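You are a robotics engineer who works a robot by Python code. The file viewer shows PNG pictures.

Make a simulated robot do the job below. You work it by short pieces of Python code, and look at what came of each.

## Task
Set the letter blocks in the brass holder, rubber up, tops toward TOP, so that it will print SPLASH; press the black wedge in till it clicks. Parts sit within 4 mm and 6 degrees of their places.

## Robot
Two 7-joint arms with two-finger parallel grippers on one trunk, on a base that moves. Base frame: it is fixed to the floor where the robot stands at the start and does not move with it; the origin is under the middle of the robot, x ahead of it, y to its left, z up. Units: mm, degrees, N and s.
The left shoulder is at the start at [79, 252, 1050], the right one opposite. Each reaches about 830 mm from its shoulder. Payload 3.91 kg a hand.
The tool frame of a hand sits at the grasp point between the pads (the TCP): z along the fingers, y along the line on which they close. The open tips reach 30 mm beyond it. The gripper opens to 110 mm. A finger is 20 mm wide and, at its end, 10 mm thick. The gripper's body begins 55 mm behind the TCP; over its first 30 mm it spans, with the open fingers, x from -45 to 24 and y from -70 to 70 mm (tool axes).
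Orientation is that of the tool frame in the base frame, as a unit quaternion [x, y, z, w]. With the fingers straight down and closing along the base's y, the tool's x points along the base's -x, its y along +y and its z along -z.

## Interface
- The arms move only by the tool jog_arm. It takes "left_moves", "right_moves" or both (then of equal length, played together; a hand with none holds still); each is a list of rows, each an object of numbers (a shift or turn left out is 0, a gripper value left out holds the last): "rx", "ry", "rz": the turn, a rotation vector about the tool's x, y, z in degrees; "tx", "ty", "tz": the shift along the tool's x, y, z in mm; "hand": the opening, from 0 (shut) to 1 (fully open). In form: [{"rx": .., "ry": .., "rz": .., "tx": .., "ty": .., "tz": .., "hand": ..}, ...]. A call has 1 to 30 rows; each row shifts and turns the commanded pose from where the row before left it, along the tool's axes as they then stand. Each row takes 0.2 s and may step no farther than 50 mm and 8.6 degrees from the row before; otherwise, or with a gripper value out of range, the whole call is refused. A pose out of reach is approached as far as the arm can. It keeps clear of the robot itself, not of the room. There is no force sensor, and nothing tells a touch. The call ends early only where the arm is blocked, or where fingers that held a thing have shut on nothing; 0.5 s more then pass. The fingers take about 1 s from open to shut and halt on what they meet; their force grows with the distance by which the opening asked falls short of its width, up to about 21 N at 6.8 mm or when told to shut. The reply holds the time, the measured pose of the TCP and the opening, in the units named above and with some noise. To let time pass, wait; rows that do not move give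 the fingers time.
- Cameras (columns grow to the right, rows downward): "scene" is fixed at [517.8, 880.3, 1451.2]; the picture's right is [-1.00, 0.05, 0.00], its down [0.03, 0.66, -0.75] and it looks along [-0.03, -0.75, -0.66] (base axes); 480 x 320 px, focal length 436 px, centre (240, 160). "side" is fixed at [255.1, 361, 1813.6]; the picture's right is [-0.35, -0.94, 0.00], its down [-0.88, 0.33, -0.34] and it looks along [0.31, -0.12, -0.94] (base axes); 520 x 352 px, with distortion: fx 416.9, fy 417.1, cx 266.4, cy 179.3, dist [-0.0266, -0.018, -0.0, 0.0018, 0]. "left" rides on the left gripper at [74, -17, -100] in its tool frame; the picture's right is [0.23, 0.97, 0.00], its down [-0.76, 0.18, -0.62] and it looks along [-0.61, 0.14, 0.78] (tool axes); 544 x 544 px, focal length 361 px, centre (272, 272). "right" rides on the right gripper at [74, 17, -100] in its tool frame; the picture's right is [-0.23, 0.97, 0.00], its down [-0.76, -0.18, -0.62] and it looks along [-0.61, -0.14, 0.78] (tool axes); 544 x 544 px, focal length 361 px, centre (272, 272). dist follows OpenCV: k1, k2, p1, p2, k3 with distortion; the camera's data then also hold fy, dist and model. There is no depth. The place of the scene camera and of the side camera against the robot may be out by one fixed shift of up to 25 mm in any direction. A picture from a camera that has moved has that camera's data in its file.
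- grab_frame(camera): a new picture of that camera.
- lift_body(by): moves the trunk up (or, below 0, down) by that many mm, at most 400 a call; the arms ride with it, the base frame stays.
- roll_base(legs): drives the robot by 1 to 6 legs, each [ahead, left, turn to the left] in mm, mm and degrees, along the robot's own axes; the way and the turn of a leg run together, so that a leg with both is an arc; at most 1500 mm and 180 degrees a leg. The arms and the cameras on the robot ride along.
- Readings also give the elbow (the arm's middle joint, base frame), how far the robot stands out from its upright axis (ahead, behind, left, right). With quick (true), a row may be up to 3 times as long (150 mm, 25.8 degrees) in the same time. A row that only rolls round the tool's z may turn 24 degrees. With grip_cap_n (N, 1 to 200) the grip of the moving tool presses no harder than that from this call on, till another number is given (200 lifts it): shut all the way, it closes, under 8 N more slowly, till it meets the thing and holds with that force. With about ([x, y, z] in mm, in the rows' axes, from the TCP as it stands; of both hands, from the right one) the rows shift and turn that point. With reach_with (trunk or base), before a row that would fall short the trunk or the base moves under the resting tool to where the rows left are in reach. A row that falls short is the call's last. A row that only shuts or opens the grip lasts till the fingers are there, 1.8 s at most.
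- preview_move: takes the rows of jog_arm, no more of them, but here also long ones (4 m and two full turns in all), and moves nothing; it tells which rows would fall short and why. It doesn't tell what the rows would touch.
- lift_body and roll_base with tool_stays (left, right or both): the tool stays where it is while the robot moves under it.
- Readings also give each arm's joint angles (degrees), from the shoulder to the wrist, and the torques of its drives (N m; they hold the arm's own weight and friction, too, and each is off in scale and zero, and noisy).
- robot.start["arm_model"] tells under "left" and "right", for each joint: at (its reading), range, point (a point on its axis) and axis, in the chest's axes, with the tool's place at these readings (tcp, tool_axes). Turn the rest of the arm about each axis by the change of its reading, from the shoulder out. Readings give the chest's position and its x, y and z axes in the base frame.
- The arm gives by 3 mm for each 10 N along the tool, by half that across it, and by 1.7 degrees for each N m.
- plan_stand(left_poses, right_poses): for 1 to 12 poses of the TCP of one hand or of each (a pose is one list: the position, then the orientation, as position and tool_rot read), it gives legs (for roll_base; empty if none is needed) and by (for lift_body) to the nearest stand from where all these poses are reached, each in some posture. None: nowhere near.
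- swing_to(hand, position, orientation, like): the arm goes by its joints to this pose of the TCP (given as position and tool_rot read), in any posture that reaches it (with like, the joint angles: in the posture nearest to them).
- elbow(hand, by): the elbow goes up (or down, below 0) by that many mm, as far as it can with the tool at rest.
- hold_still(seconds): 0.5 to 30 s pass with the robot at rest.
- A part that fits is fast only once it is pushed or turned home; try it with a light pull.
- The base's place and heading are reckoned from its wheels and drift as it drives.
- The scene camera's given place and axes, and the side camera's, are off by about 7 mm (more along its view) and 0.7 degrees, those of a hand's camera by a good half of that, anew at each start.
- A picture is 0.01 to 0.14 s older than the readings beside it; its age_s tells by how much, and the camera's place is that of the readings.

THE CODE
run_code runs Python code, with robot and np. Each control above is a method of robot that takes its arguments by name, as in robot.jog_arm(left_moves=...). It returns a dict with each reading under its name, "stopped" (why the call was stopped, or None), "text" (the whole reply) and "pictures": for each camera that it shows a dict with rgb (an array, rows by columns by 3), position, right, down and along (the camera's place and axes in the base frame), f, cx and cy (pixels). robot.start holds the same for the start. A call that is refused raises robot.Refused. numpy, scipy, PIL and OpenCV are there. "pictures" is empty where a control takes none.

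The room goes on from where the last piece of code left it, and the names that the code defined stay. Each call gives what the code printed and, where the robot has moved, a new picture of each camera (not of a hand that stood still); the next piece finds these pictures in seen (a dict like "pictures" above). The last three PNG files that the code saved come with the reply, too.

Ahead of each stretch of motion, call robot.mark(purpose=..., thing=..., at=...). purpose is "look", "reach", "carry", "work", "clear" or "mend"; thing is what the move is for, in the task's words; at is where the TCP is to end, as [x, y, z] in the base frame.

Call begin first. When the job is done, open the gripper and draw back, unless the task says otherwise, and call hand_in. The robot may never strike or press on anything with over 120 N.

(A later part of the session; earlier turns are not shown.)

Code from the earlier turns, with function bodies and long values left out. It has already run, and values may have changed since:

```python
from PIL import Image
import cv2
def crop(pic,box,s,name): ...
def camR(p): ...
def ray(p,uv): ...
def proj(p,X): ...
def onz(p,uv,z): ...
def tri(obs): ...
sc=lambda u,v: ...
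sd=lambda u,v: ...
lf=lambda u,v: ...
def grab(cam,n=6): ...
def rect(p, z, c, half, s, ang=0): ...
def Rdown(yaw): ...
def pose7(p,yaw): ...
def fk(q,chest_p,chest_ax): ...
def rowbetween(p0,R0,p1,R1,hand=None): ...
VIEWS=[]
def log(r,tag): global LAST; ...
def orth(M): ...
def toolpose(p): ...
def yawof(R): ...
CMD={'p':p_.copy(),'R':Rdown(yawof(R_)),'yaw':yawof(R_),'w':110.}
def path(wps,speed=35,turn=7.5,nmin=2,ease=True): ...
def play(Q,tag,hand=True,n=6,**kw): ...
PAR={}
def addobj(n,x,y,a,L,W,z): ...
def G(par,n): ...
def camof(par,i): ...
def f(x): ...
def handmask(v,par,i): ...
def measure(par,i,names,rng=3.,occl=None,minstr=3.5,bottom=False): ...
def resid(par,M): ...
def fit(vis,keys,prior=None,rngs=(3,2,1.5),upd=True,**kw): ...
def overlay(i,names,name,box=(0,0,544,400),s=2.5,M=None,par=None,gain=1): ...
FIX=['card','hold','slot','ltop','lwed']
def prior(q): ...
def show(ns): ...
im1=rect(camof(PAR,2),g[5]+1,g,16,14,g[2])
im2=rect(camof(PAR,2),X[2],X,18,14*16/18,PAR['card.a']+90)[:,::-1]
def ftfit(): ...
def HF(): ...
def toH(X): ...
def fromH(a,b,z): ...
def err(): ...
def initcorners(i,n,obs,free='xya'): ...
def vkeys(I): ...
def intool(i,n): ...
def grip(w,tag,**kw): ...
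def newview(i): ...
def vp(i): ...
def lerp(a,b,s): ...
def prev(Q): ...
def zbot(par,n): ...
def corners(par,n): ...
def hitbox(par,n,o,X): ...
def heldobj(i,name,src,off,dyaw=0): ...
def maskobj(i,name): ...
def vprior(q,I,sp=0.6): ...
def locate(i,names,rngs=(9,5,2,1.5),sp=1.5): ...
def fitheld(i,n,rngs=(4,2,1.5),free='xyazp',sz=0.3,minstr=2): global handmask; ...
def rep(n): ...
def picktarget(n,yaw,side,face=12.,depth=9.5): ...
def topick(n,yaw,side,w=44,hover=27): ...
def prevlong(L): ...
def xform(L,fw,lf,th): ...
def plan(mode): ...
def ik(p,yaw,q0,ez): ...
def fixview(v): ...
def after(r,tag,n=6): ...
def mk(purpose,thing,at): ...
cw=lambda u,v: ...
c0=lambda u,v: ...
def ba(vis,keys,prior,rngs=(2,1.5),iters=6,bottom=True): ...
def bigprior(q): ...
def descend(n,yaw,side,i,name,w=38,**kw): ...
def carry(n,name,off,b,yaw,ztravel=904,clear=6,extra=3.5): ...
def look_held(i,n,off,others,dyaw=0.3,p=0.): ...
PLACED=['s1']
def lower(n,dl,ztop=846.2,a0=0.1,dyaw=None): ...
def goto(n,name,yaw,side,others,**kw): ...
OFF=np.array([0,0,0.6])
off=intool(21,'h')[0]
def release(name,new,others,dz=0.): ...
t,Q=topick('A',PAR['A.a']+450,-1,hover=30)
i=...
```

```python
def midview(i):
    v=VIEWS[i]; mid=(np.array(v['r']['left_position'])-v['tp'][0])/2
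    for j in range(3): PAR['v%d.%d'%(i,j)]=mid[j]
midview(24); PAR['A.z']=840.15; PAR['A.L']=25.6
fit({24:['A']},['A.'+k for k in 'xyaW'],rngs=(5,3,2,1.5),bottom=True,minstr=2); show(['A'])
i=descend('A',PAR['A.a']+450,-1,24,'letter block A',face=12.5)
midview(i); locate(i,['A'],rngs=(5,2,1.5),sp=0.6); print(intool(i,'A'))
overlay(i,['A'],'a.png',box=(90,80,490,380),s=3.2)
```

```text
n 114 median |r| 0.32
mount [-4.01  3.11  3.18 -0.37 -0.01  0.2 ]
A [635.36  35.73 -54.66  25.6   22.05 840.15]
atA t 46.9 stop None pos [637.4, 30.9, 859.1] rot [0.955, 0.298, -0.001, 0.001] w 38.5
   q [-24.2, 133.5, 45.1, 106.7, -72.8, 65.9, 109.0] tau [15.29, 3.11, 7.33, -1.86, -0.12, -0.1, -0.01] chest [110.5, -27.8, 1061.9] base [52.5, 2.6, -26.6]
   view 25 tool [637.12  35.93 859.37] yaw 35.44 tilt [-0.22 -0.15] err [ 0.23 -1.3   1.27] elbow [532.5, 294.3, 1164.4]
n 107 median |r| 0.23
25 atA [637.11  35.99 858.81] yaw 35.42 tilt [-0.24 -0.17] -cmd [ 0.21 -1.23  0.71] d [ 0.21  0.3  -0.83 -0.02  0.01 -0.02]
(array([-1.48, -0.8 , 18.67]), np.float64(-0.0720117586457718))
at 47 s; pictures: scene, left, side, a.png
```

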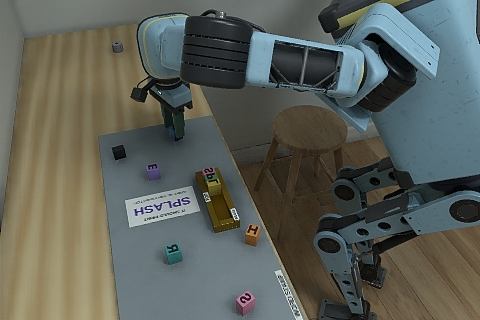

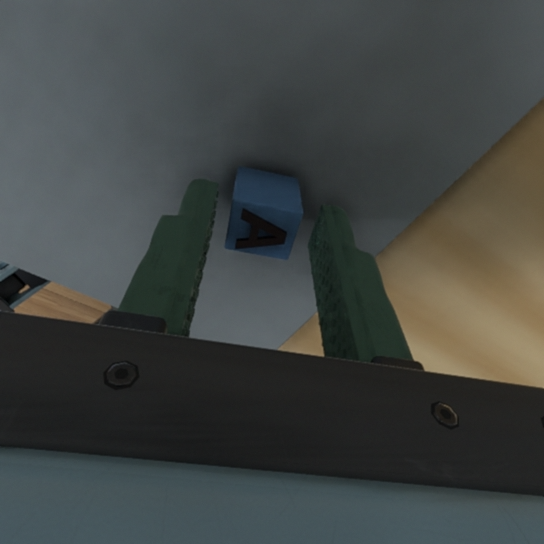

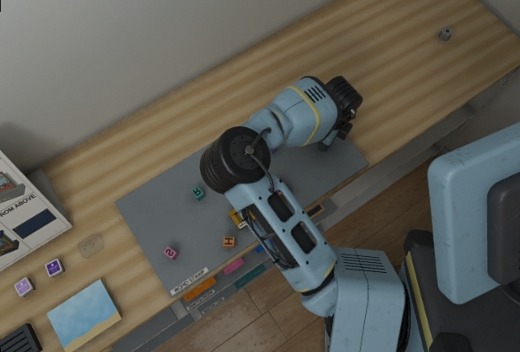

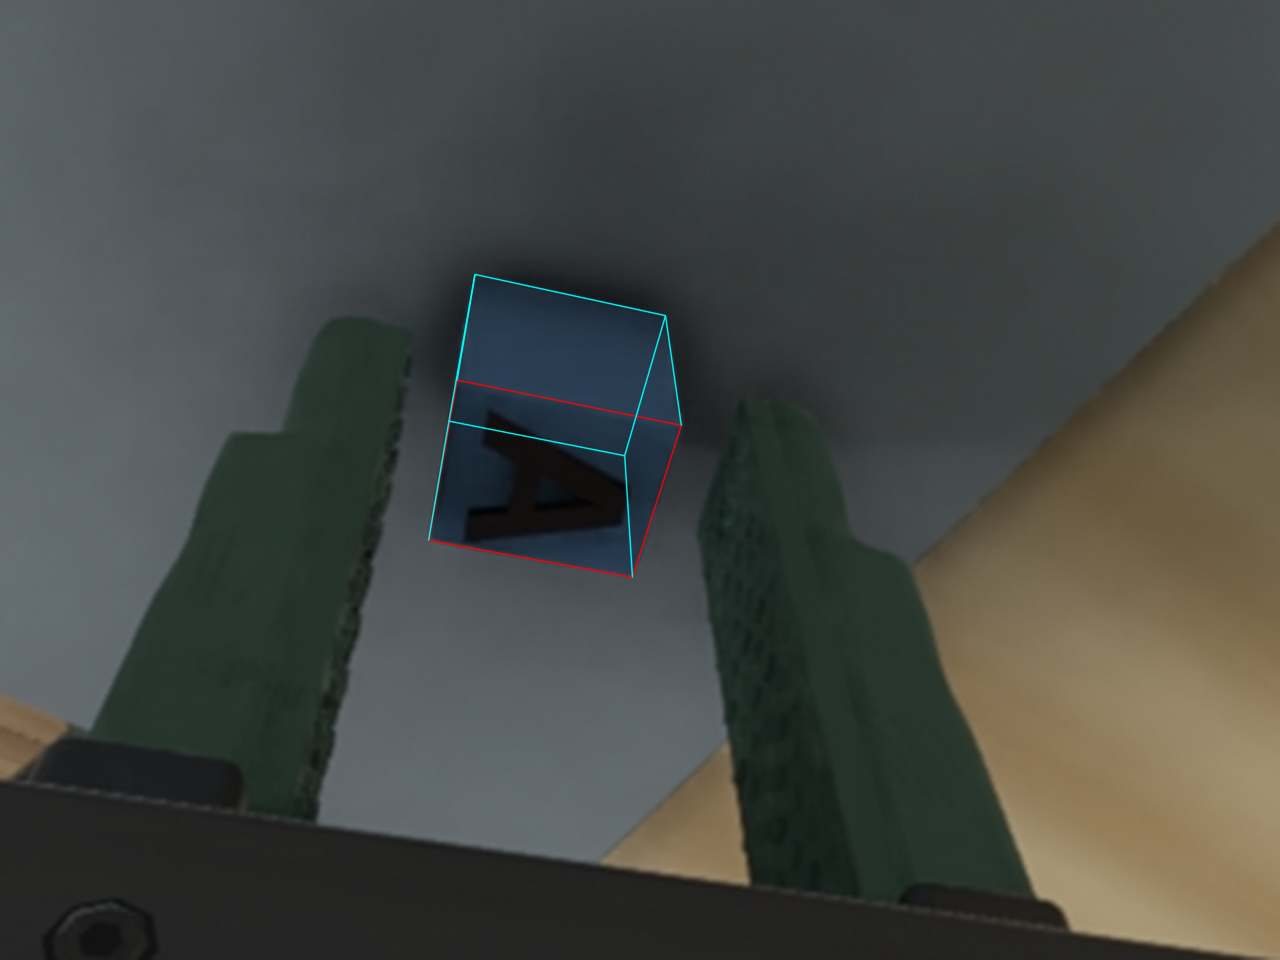

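```python
def carry(n,name,off,b,yaw,ztravel=908,clear=6.5,extra=3.5):
    R1=Rdown(yaw); h=PAR[n+'.z']-PAR['zmat']
    fin=fromH(0,b,817+h)-R1@off; c=fromH(0,b+extra,PAR['hold.z']+clear+h)-R1@off-OFF
    p0=CMD['p'];y0=CMD['yaw']
    wps=[(p0[0],p0[1],p0[2]+22,y0,0),(*lerp(p0,c,.2)[:2],ztravel,lerp(y0,yaw,.22),0),(*lerp(p0,c,.9)[:2],ztravel+1,lerp(y0,yaw,.93),0),(*c[:2],ztravel-4,yaw,0)]
    Q=path(wps,speed=21,turn=8.2)
    if len(Q)>28: Q=path(wps,speed=32,turn=8.4)
    Q=np.vstack([Q]+[lerp(Q[-1],(*c,yaw,0),s) for s in (.35,.78,1)])
    if not prev(Q): return None
    mk('carry',name,fin); play(Q,'over'+n); return len(VIEWS)-1
off=np.array([-1.5,0.25,18.7]); OFF=np.array([-0.4,-0.8,0.3])
v=grip(0,'gripA')
if 22<LAST['left_gripper_width']<28:
    HY=PAR['slot.a']+450-0.3
    i=carry('A','letter block A',off,-1.7,HY)
    if i: look_held(i,'A',off,FIX+['E'])
```

```text
gripA t 47.7 stop None pos [637.4, 30.9, 859.0] rot [0.955, 0.298, -0.001, 0.001] w 24.8
   q [-24.2, 133.5, 45.1, 106.7, -72.8, 65.9, 109.0] tau [15.01, 3.95, 7.86, -2.0, -0.09, -0.01, -0.01] chest [110.4, -27.9, 1061.9] base [52.5, 2.6, -26.6]
   view 26 tool [637.13  35.98 859.27] yaw 35.45 tilt [-0.22 -0.14] err [ 0.23 -1.25  1.17] elbow [532.5, 294.3, 1164.4]
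every row is in reach
overA t 51.4 stop None pos [544.0, 253.0, 883.5] rot [0.62, 0.785, -0.002, 0.002] w 24.8
   q [1.7, 74.7, 44.0, 132.4, -91.7, 107.2, 162.7] tau [4.89, 10.34, 7.16, 1.04, -0.12, -0.04, -0.1] chest [110.4, -27.9, 1062.3] base [52.5, 2.6, -26.6]
   view 27 tool [541.89 257.22 883.48] yaw 103.97 tilt [-0.02 -0.4 ] err [ 0.42  0.33 -1.01] elbow [370.9, 492.3, 979.9]
n 271 median |r| 0.20
27 overA [542.66 255.47 883.95] yaw 104.01 tilt [-0.01 -0.4 ] -cmd [ 1.18 -1.42 -0.54] d [ 0.94 -1.51  0.49  0.   -0.01  0.03]
n 129 median |r| 0.16
h top [  1.05   0.05 865.32] bottom [  1.05   0.82 836.16] ang 0.12 L,W 25.60 22.05 pitch -1.52
   in tool (array([-2.13, -0.04, 18.64]), np.float64(0.43184059896253757))
at 51 s; pictures: scene, left, side, a.png
```

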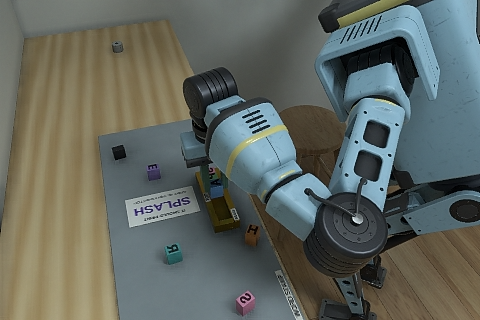

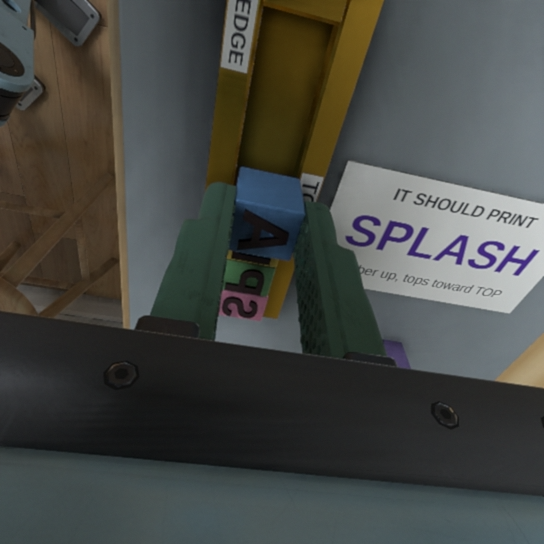

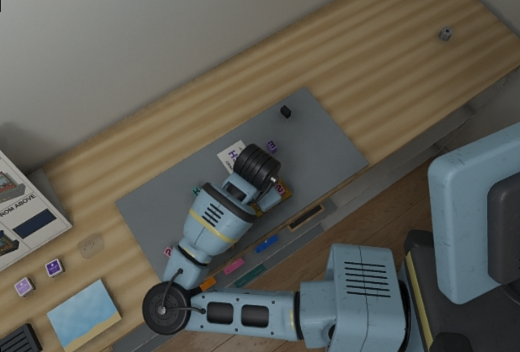

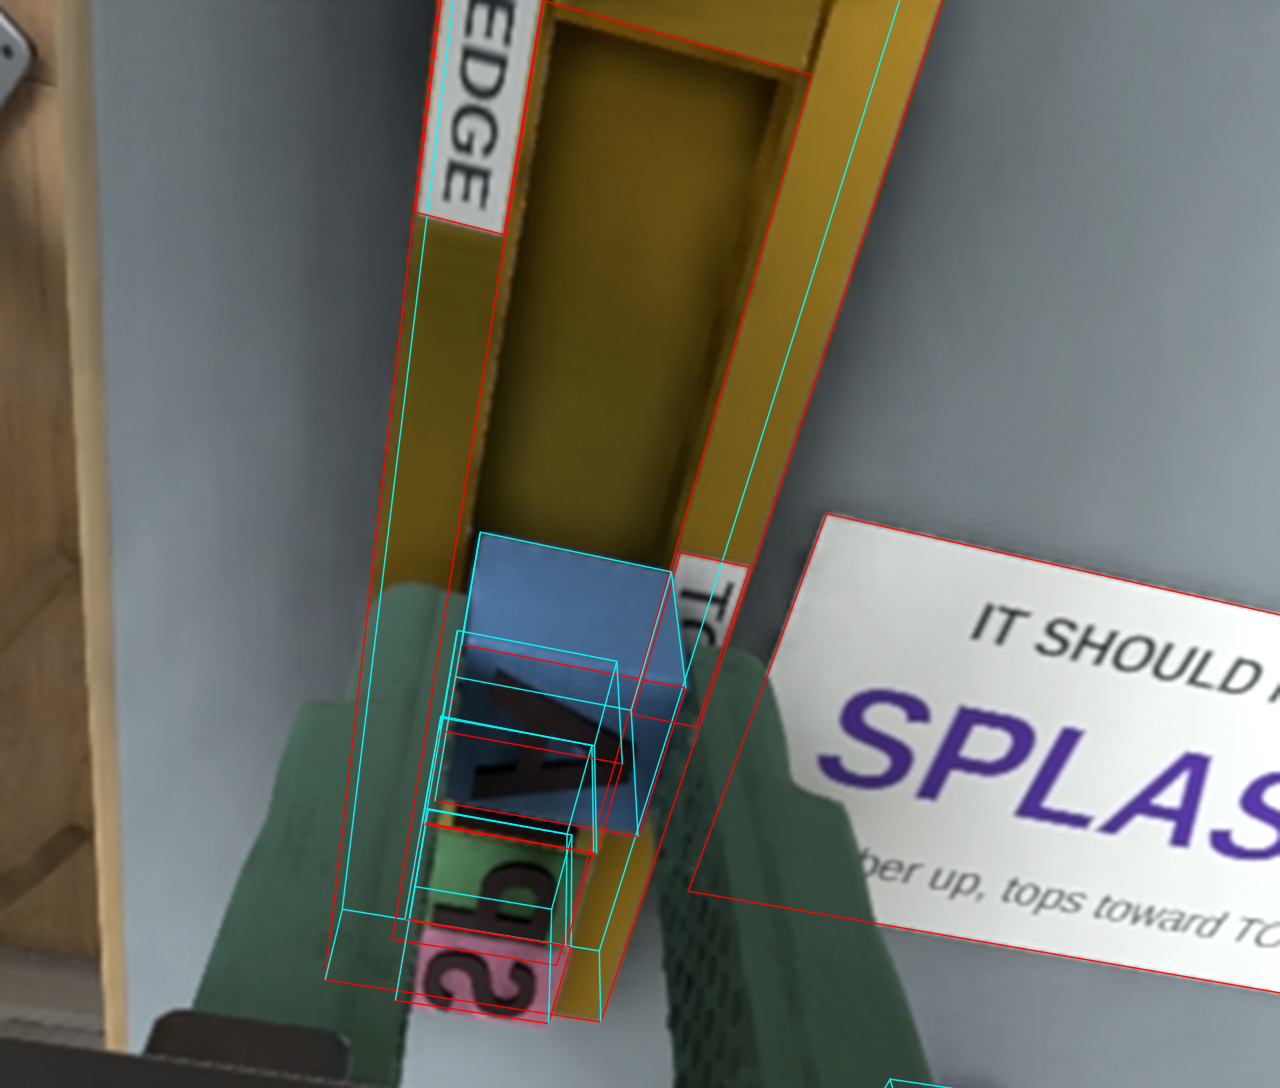

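```python
off=intool(27,'h')[0]
i=lower('A',-1.7,a0=0.0,ztop=845.3)
look_held(i,'A',off,FIX,0.4,-1.2)
```

```text
every row is in reach
downA t 52.7 stop None pos [542.7, 249.8, 864.2] rot [0.62, 0.785, -0.002, 0.003] w 24.8
   q [0.5, 73.7, 41.6, 133.0, -94.6, 104.8, 162.6] tau [4.05, 10.03, 6.86, 1.7, 0.44, 0.23, -0.03] chest [110.5, -27.8, 1062.3] base [52.5, 2.6, -26.6]
   view 28 tool [540.82 254.29 864.6 ] yaw 104.00 tilt [ 0.14 -0.43] err [-0.05 -0.69  0.13] elbow [363.6, 490.3, 977.3]
n 227 median |r| 0.18
28 downA [541.42 253.04 865.05] yaw 104.02 tilt [ 0.12 -0.43] -cmd [ 0.55 -1.95  0.59] d [ 0.57 -1.3   0.06  0.    0.02  0.02]
n 133 median |r| 0.27
h top [ -0.63  -2.26 846.04] bottom [ -0.63  -1.46 816.87] ang -0.13 L,W 25.60 22.05 pitch -1.56
   in tool (array([-2.37,  0.04, 19.03]), np.float64(0.16509200711102778))
at 53 s; pictures: scene, left, side, a.png
```

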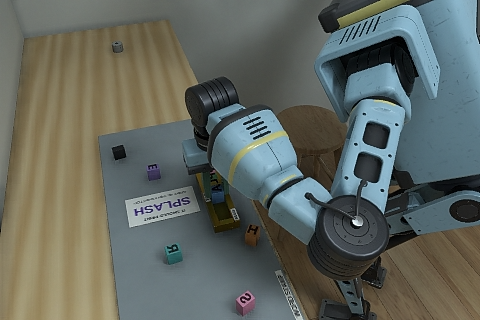

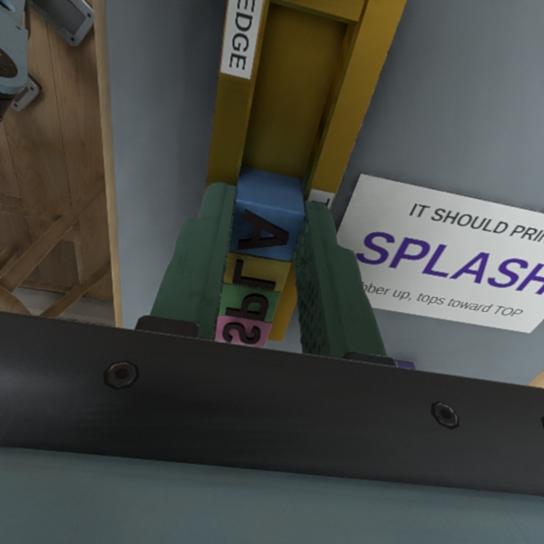

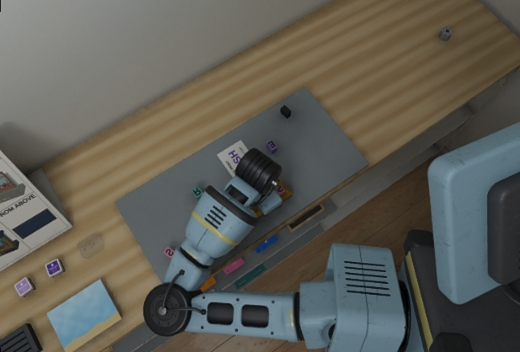

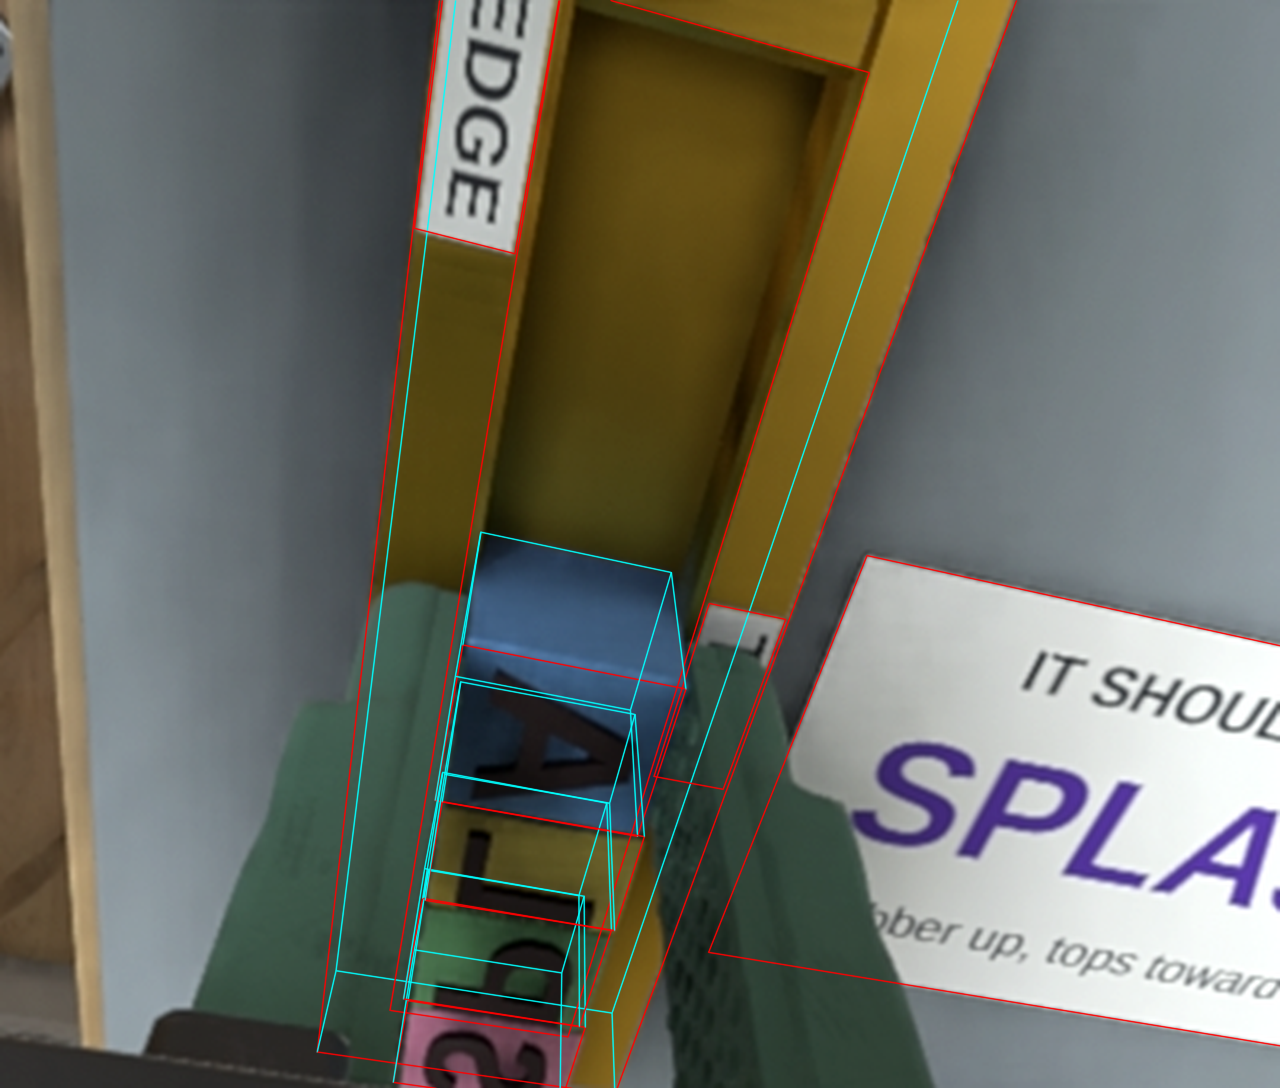

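```python
release('letter block A','a1',FIX)
PAR['S1.W']=17.8
t,Q=topick('S1',PAR['S1.a']+450,-1,hover=28)
if prev(Q):
    mk('reach','second letter block S',t); play(Q,'hoverS1'); i=len(VIEWS)-1
    midview(i); fit({i:['S1']},['S1.'+k for k in 'xya'],rngs=(6,3,2,1.5),bottom=True,minstr=2); show(['S1'])
    overlay(i,['S1','H','R','hold'],'a.png')
    g=G(PAR,'S1'); im3=rect(camof(PAR,i),g[5]+1,g,16,14,g[2])
    Image.fromarray(np.hstack([im1[::-1,::-1],cv2.resize(im2,im1.shape[:2]),im3])).save('c.png')
```

```text
rela1 t 53.3 stop None pos [543.0, 250.3, 864.2] rot [0.619, 0.785, -0.001, 0.003] w 37.1
   q [0.4, 73.7, 41.5, 133.1, -94.9, 104.7, 162.6] tau [4.72, 10.43, 7.29, 0.84, 0.02, 0.01, -0.08] chest [110.4, -27.9, 1062.2] base [52.5, 2.6, -26.6]
   view 29 tool [541.12 254.25 864.21] yaw 104.11 tilt [ 0.24 -0.4 ] err [ 0.24 -0.73 -0.25] elbow [366.8, 490.7, 978.9]
n 220 median |r| 0.18
29 rela1 [541.12 252.99 864.03] yaw 104.10 tilt [ 0.24 -0.4 ] -cmd [ 0.25 -2.   -0.43] d [-0.03 -0.77 -0.19  0.   -0.   -0.01]
n 145 median |r| 0.49
a1 top [ -0.5   -1.55 846.2 ] bottom [ -0.5   -1.55 817.  ] ang 0.27 L,W 25.60 22.05 pitch 0.00
every row is in reach
hoverS1 t 56.5 stop None pos [502.8, 491.6, 884.9] rot [0.46, 0.888, 0.001, 0.001] w 44.1
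   q [-43.9, 51.5, 90.2, 113.4, -93.4, 102.7, 136.3] tau [-2.68, 3.2, 8.28, 1.06, -0.14, 0.0, 0.0] chest [108.7, -27.1, 1061.8] base [52.5, 2.6, -26.6]
   view 30 tool [498.69 495.82 885.02] yaw 125.77 tilt [ 0.24 -0.01] err [ 0.03 -0.62 -1.14] elbow [202.7, 521.7, 1010.3]
n 116 median |r| 0.29
mount [-4.01  3.11  3.18 -0.37 -0.01  0.2 ]
S1 [499.87 495.65  36.61  25.56  17.8  840.16]
at 57 s; pictures: scene, left, side, b.png, a.png, c.png
```

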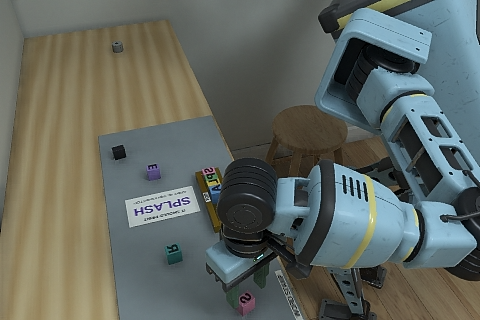

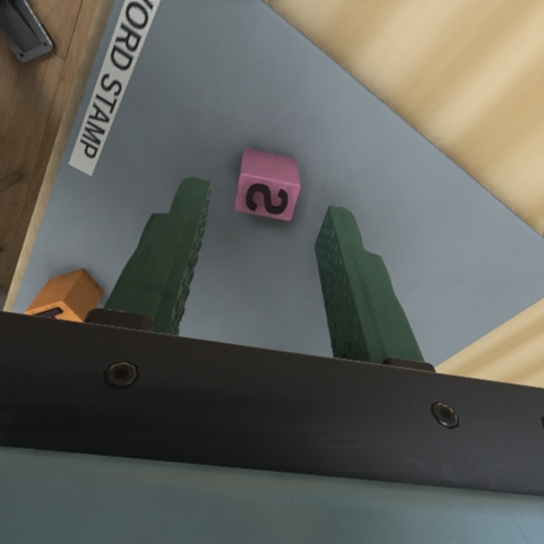

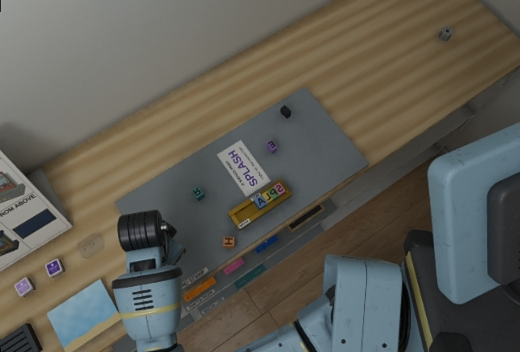

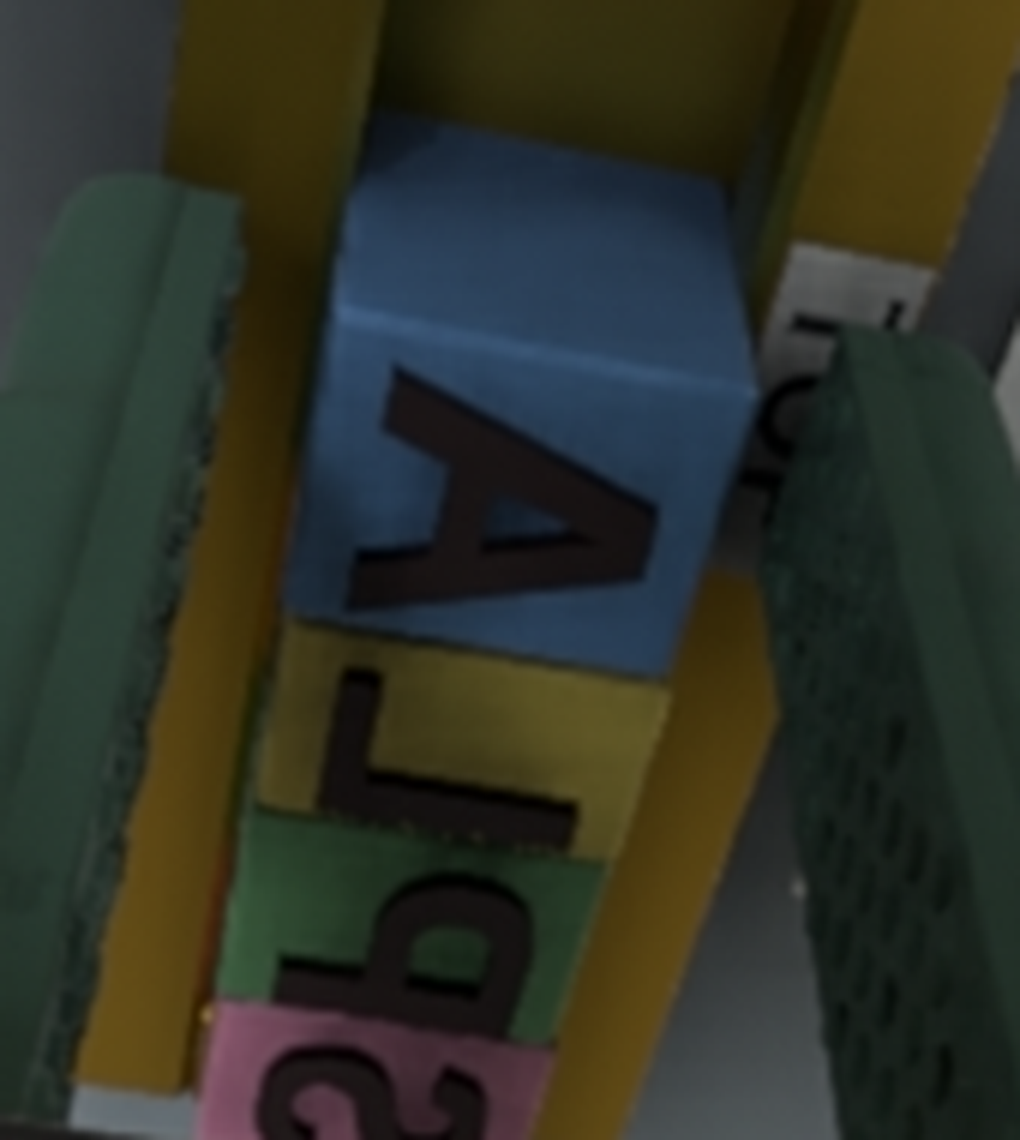

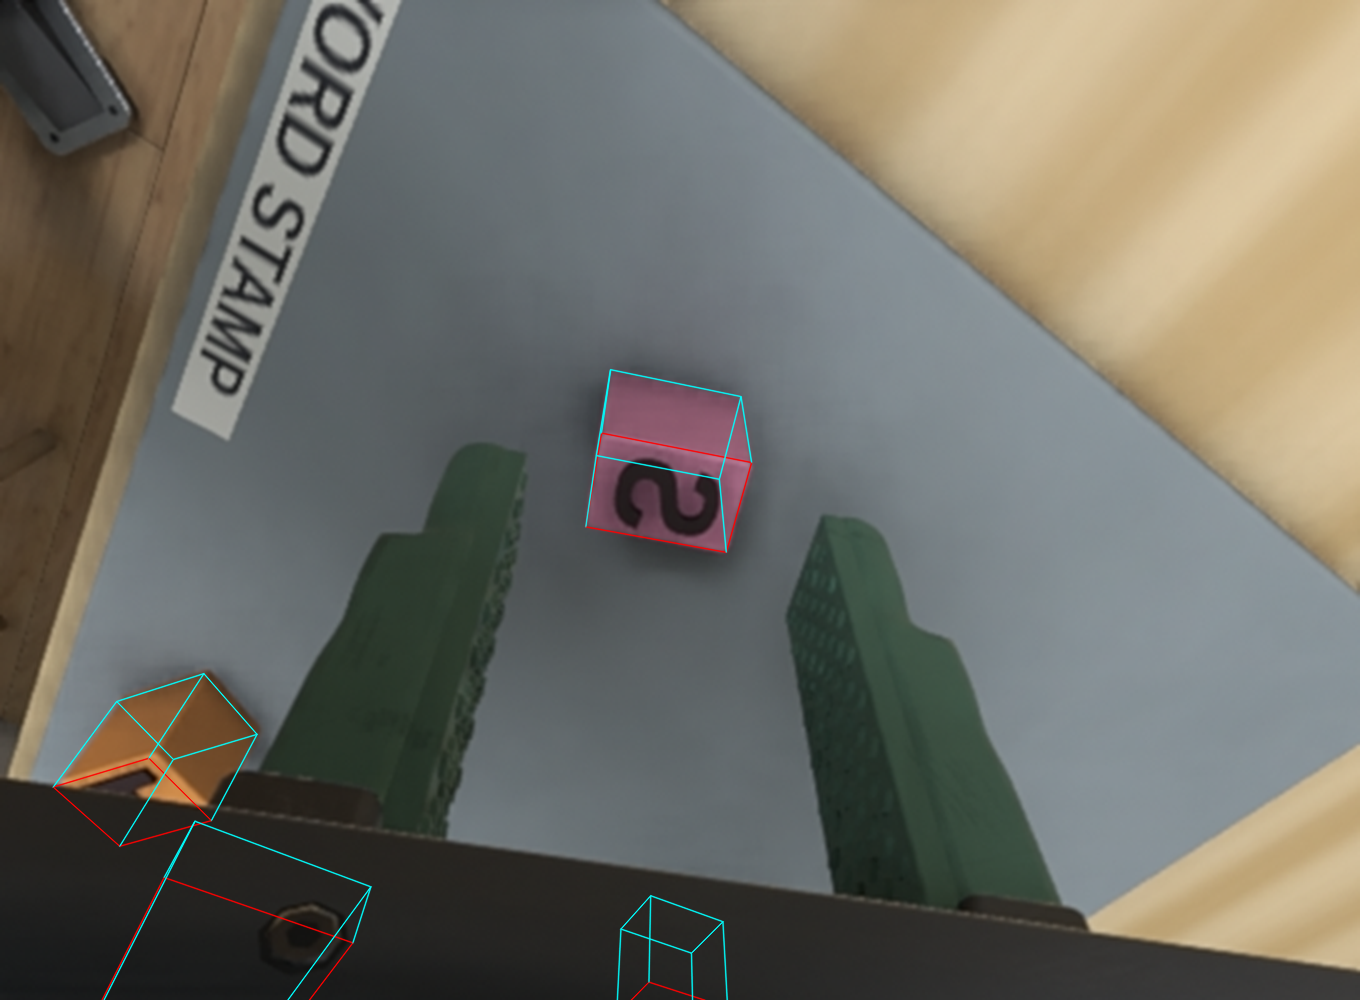

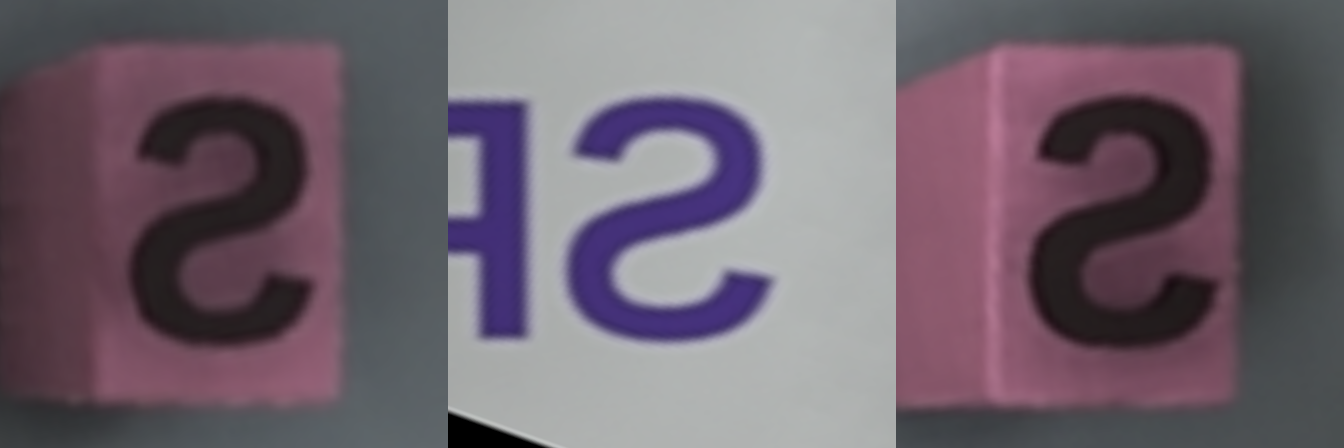

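```python
i=descend('S1',PAR['S1.a']+450,-1,30,'second letter block S',face=12.3)
midview(i); locate(i,['S1'],rngs=(5,2,1.5),sp=0.6); print(intool(i,'S1'))
overlay(i,['S1'],'a.png',box=(90,80,490,380),s=3.2)
```

```text
atS1 t 57.5 stop None pos [502.7, 493.8, 857.2] rot [0.456, 0.89, 0.0, 0.002] w 38.8
   q [-43.4, 50.6, 85.3, 113.3, -95.6, 98.7, 136.1] tau [-1.99, 3.03, 8.42, 1.17, -0.12, -0.06, -0.01] chest [108.9, -27.0, 1061.8] base [52.5, 2.6, -26.6]
   view 31 tool [499.38 497.6  857.72] yaw 126.16 tilt [ 0.21 -0.03] err [ 1.71 -1.29 -1.31] elbow [199.3, 518.5, 1003.9]
n 92 median |r| 0.25
31 atS1 [498.91 497.69 857.7 ] yaw 126.16 tilt [ 0.2  -0.02] -cmd [ 1.24 -1.2  -1.33] d [-1.13  0.38 -0.54  0.01  0.01 -0.01]
(array([-2.17, -0.47, 17.54]), np.float64(0.450906309742777))
at 57 s; pictures: scene, left, side, a.png
```

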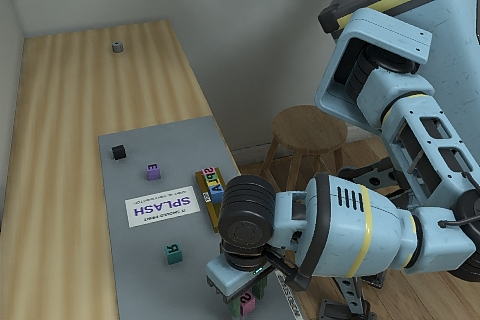

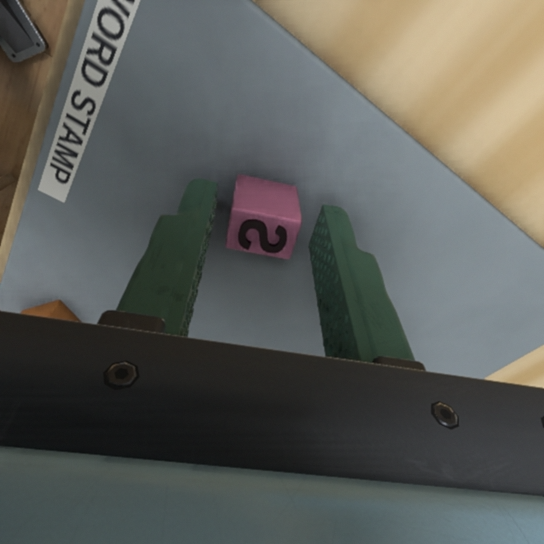

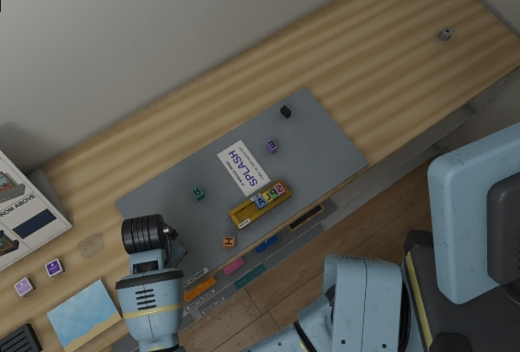

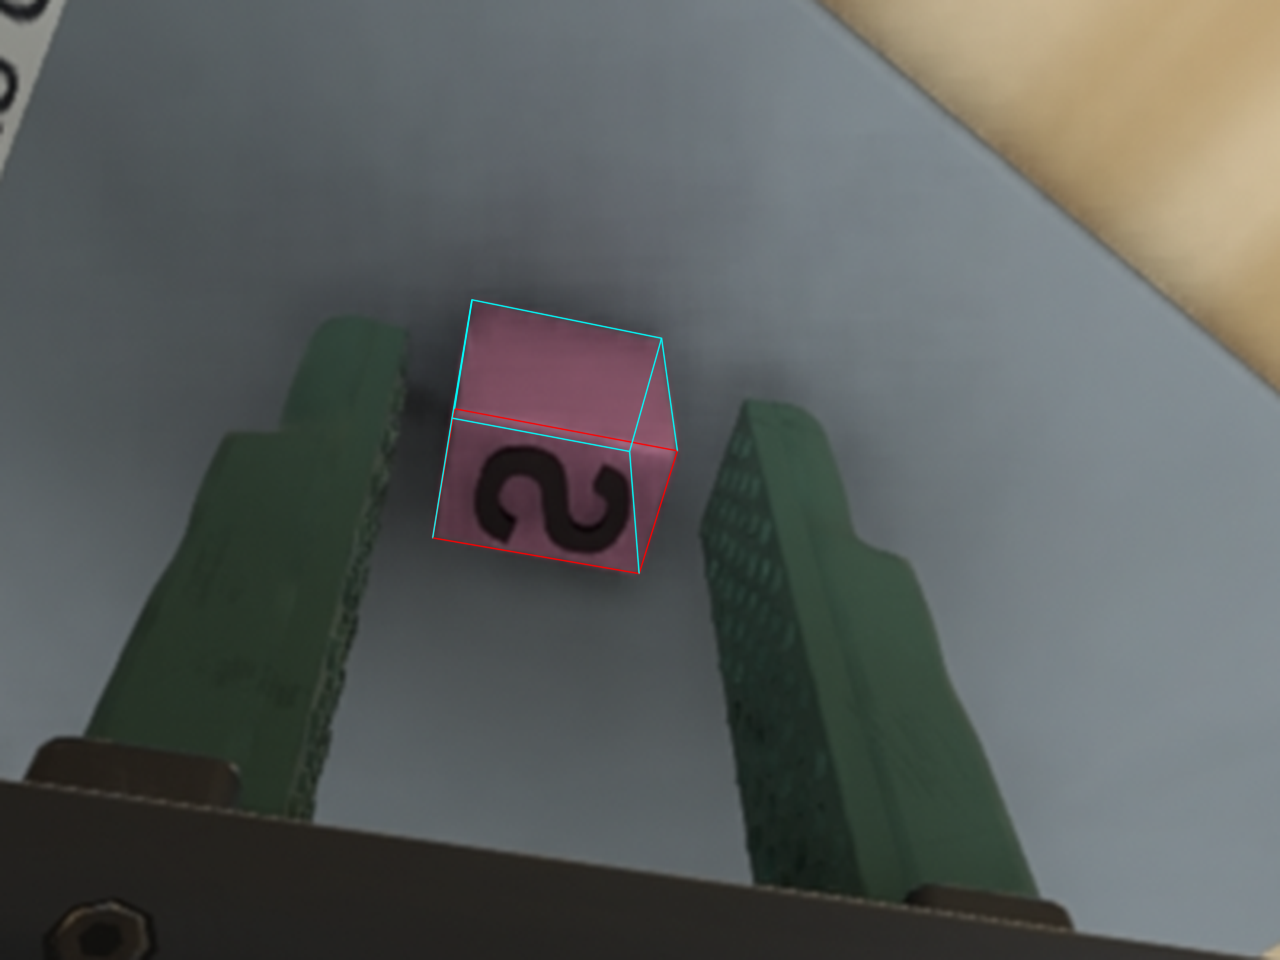

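```python
off=np.array([-2.4,0.2,17.8]); OFF=np.array([0.4,-1.6,-0.3])
v=grip(0,'gripS1')
if 22<LAST['left_gripper_width']<28:
    HY=PAR['slot.a']+450-0.3
    i=carry('S1','second letter block S',off,18.4,HY,ztravel=904)
    if i: look_held(i,'S1',off,FIX)
```

```text
gripS1 t 58.0 stop None pos [502.7, 493.7, 857.2] rot [0.456, 0.89, 0.0, 0.002] w 25.4
   q [-43.4, 50.6, 85.3, 113.3, -95.6, 98.7, 136.1] tau [-2.42, 4.06, 8.47, 0.93, -0.1, -0.06, -0.05] chest [108.9, -27.0, 1061.8] base [52.5, 2.6, -26.6]
   view 32 tool [499.33 497.55 857.68] yaw 126.17 tilt [ 0.21 -0.05] err [ 1.67 -1.35 -1.35] elbow [199.3, 518.5, 1003.9]
every row is in reach
overS1 t 61.5 stop None pos [537.1, 273.6, 881.8] rot [0.62, 0.784, -0.004, 0.002] w 25.0
   q [-44.1, 75.8, 84.2, 132.6, -87.3, 96.7, 158.6] tau [3.68, 2.28, 7.59, 0.13, -0.08, 0.0, -0.09] chest [110.4, -26.4, 1059.2] base [52.5, 2.6, -26.6]
   view 33 tool [535.41 277.34 882.47] yaw 103.99 tilt [-0.15 -0.61] err [-0.12 -0.71 -1.73] elbow [338.8, 505.6, 1034.4]
n 301 median |r| 0.18
33 overS1 [535.94 276.37 883.94] yaw 103.91 tilt [-0.18 -0.67] -cmd [ 0.41 -1.68 -0.26] d [ 0.1  -0.32  0.81 -0.07  0.03 -0.08]
n 127 median |r| 0.20
h top [ -0.4   21.09 866.11] bottom [ -0.39  21.54 836.93] ang -0.13 L,W 25.56 17.80 pitch -0.88
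   in tool (array([-2.94, -0.07, 17.87]), np.float64(0.2738651804702812))
at 62 s; pictures: scene, left, side, a.png
```

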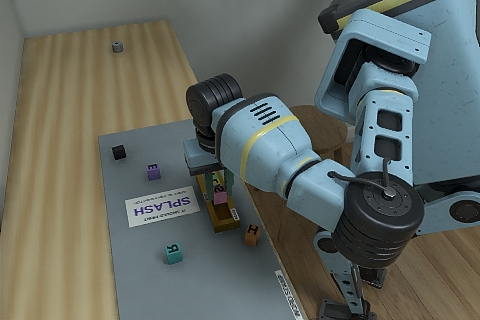

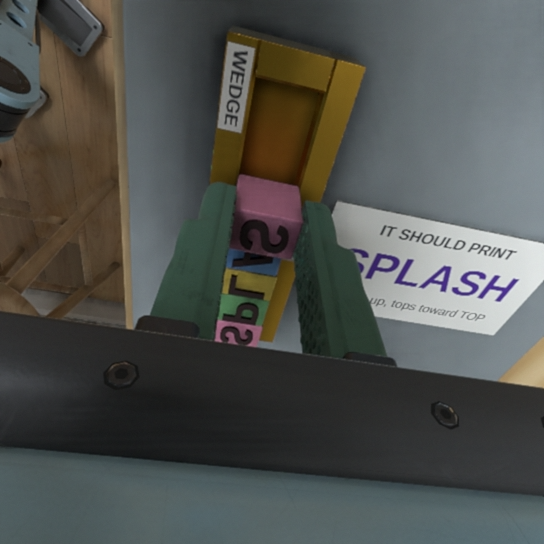

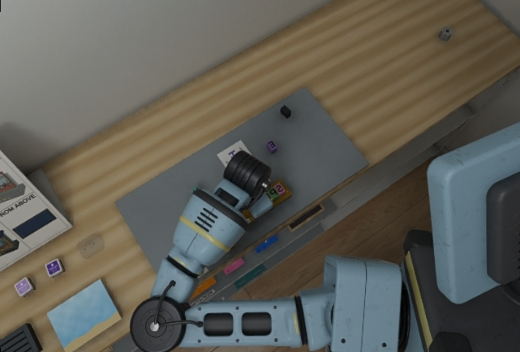

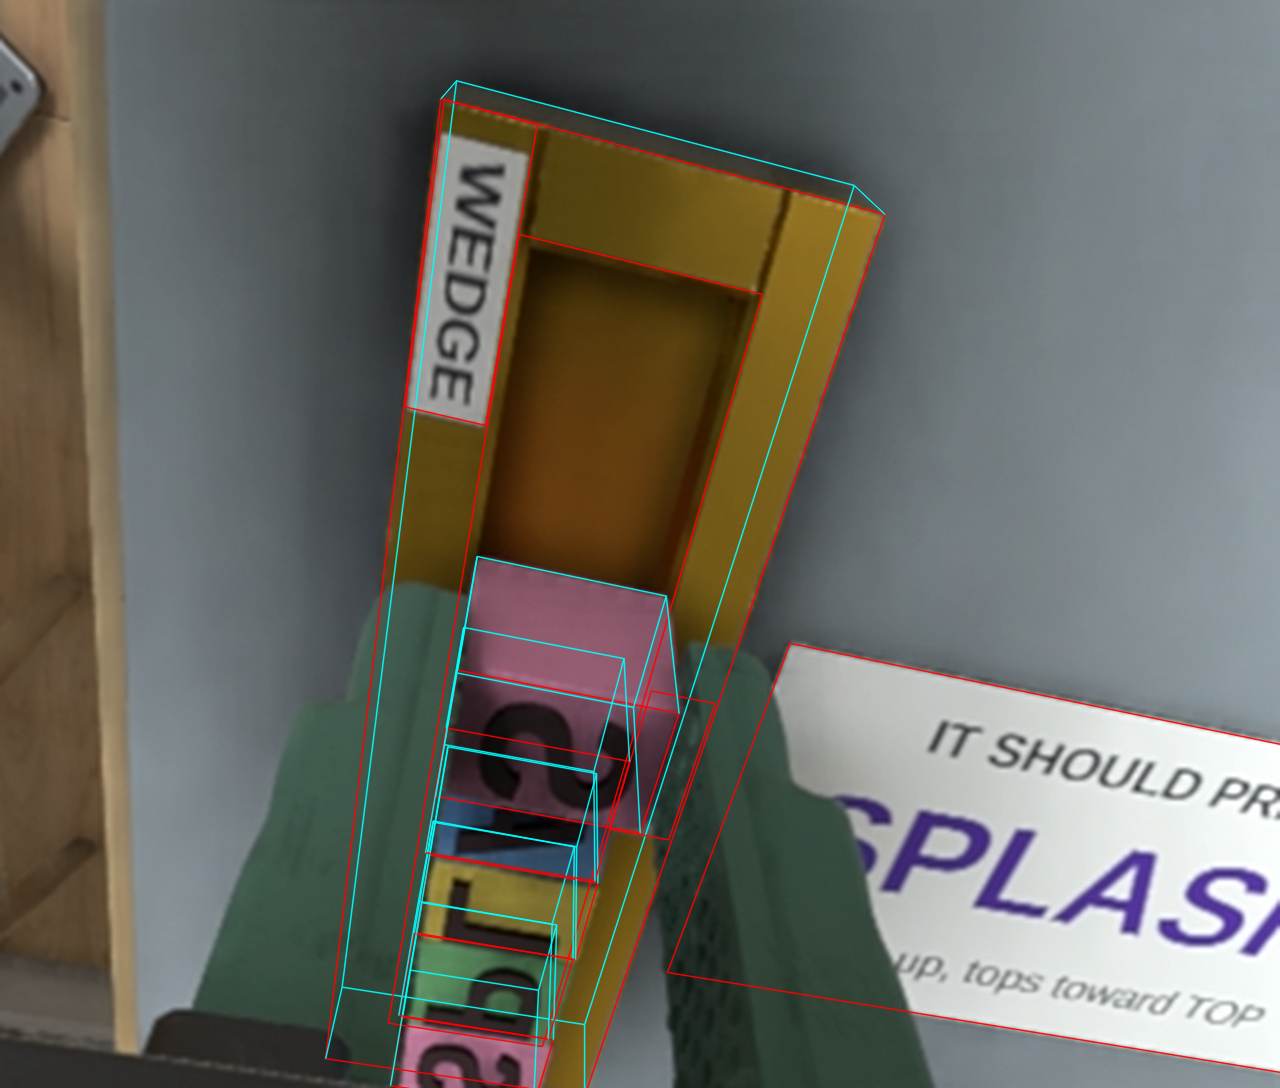

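```python
off=intool(33,'h')[0]
i=lower('S1',-2.8,a0=0.0,ztop=845.5)
look_held(i,'S1',off,FIX,0.3,-0.8)
```

```text
every row is in reach
downS1 t 63.0 stop None pos [538.2, 272.3, 864.3] rot [0.62, 0.784, -0.004, 0.003] w 25.0
   q [-45.4, 75.9, 81.1, 132.8, -90.0, 93.3, 158.7] tau [3.9, 2.57, 7.04, 0.14, -0.11, -0.03, 0.0] chest [110.3, -26.5, 1059.2] base [52.5, 2.6, -26.6]
   view 34 tool [536.34 276.03 864.29] yaw 103.85 tilt [ 0.02 -0.64] err [-0.27  0.59  0.69] elbow [341.8, 512.0, 1032.2]
n 287 median |r| 0.21
34 downS1 [536.59 274.08 863.99] yaw 103.89 tilt [-0.07 -0.61] -cmd [-0.02 -1.35  0.39] d [ 0.02 -1.27 -0.29  0.03  0.09  0.04]
n 128 median |r| 0.30
h top [ -0.3   18.55 846.  ] bottom [ -0.3   19.08 816.82] ang 0.27 L,W 25.56 17.80 pitch -1.03
   in tool (array([-3.11, -0.07, 18.02]), np.float64(0.694681859305561))
at 63 s; pictures: scene, left, side, a.png
```

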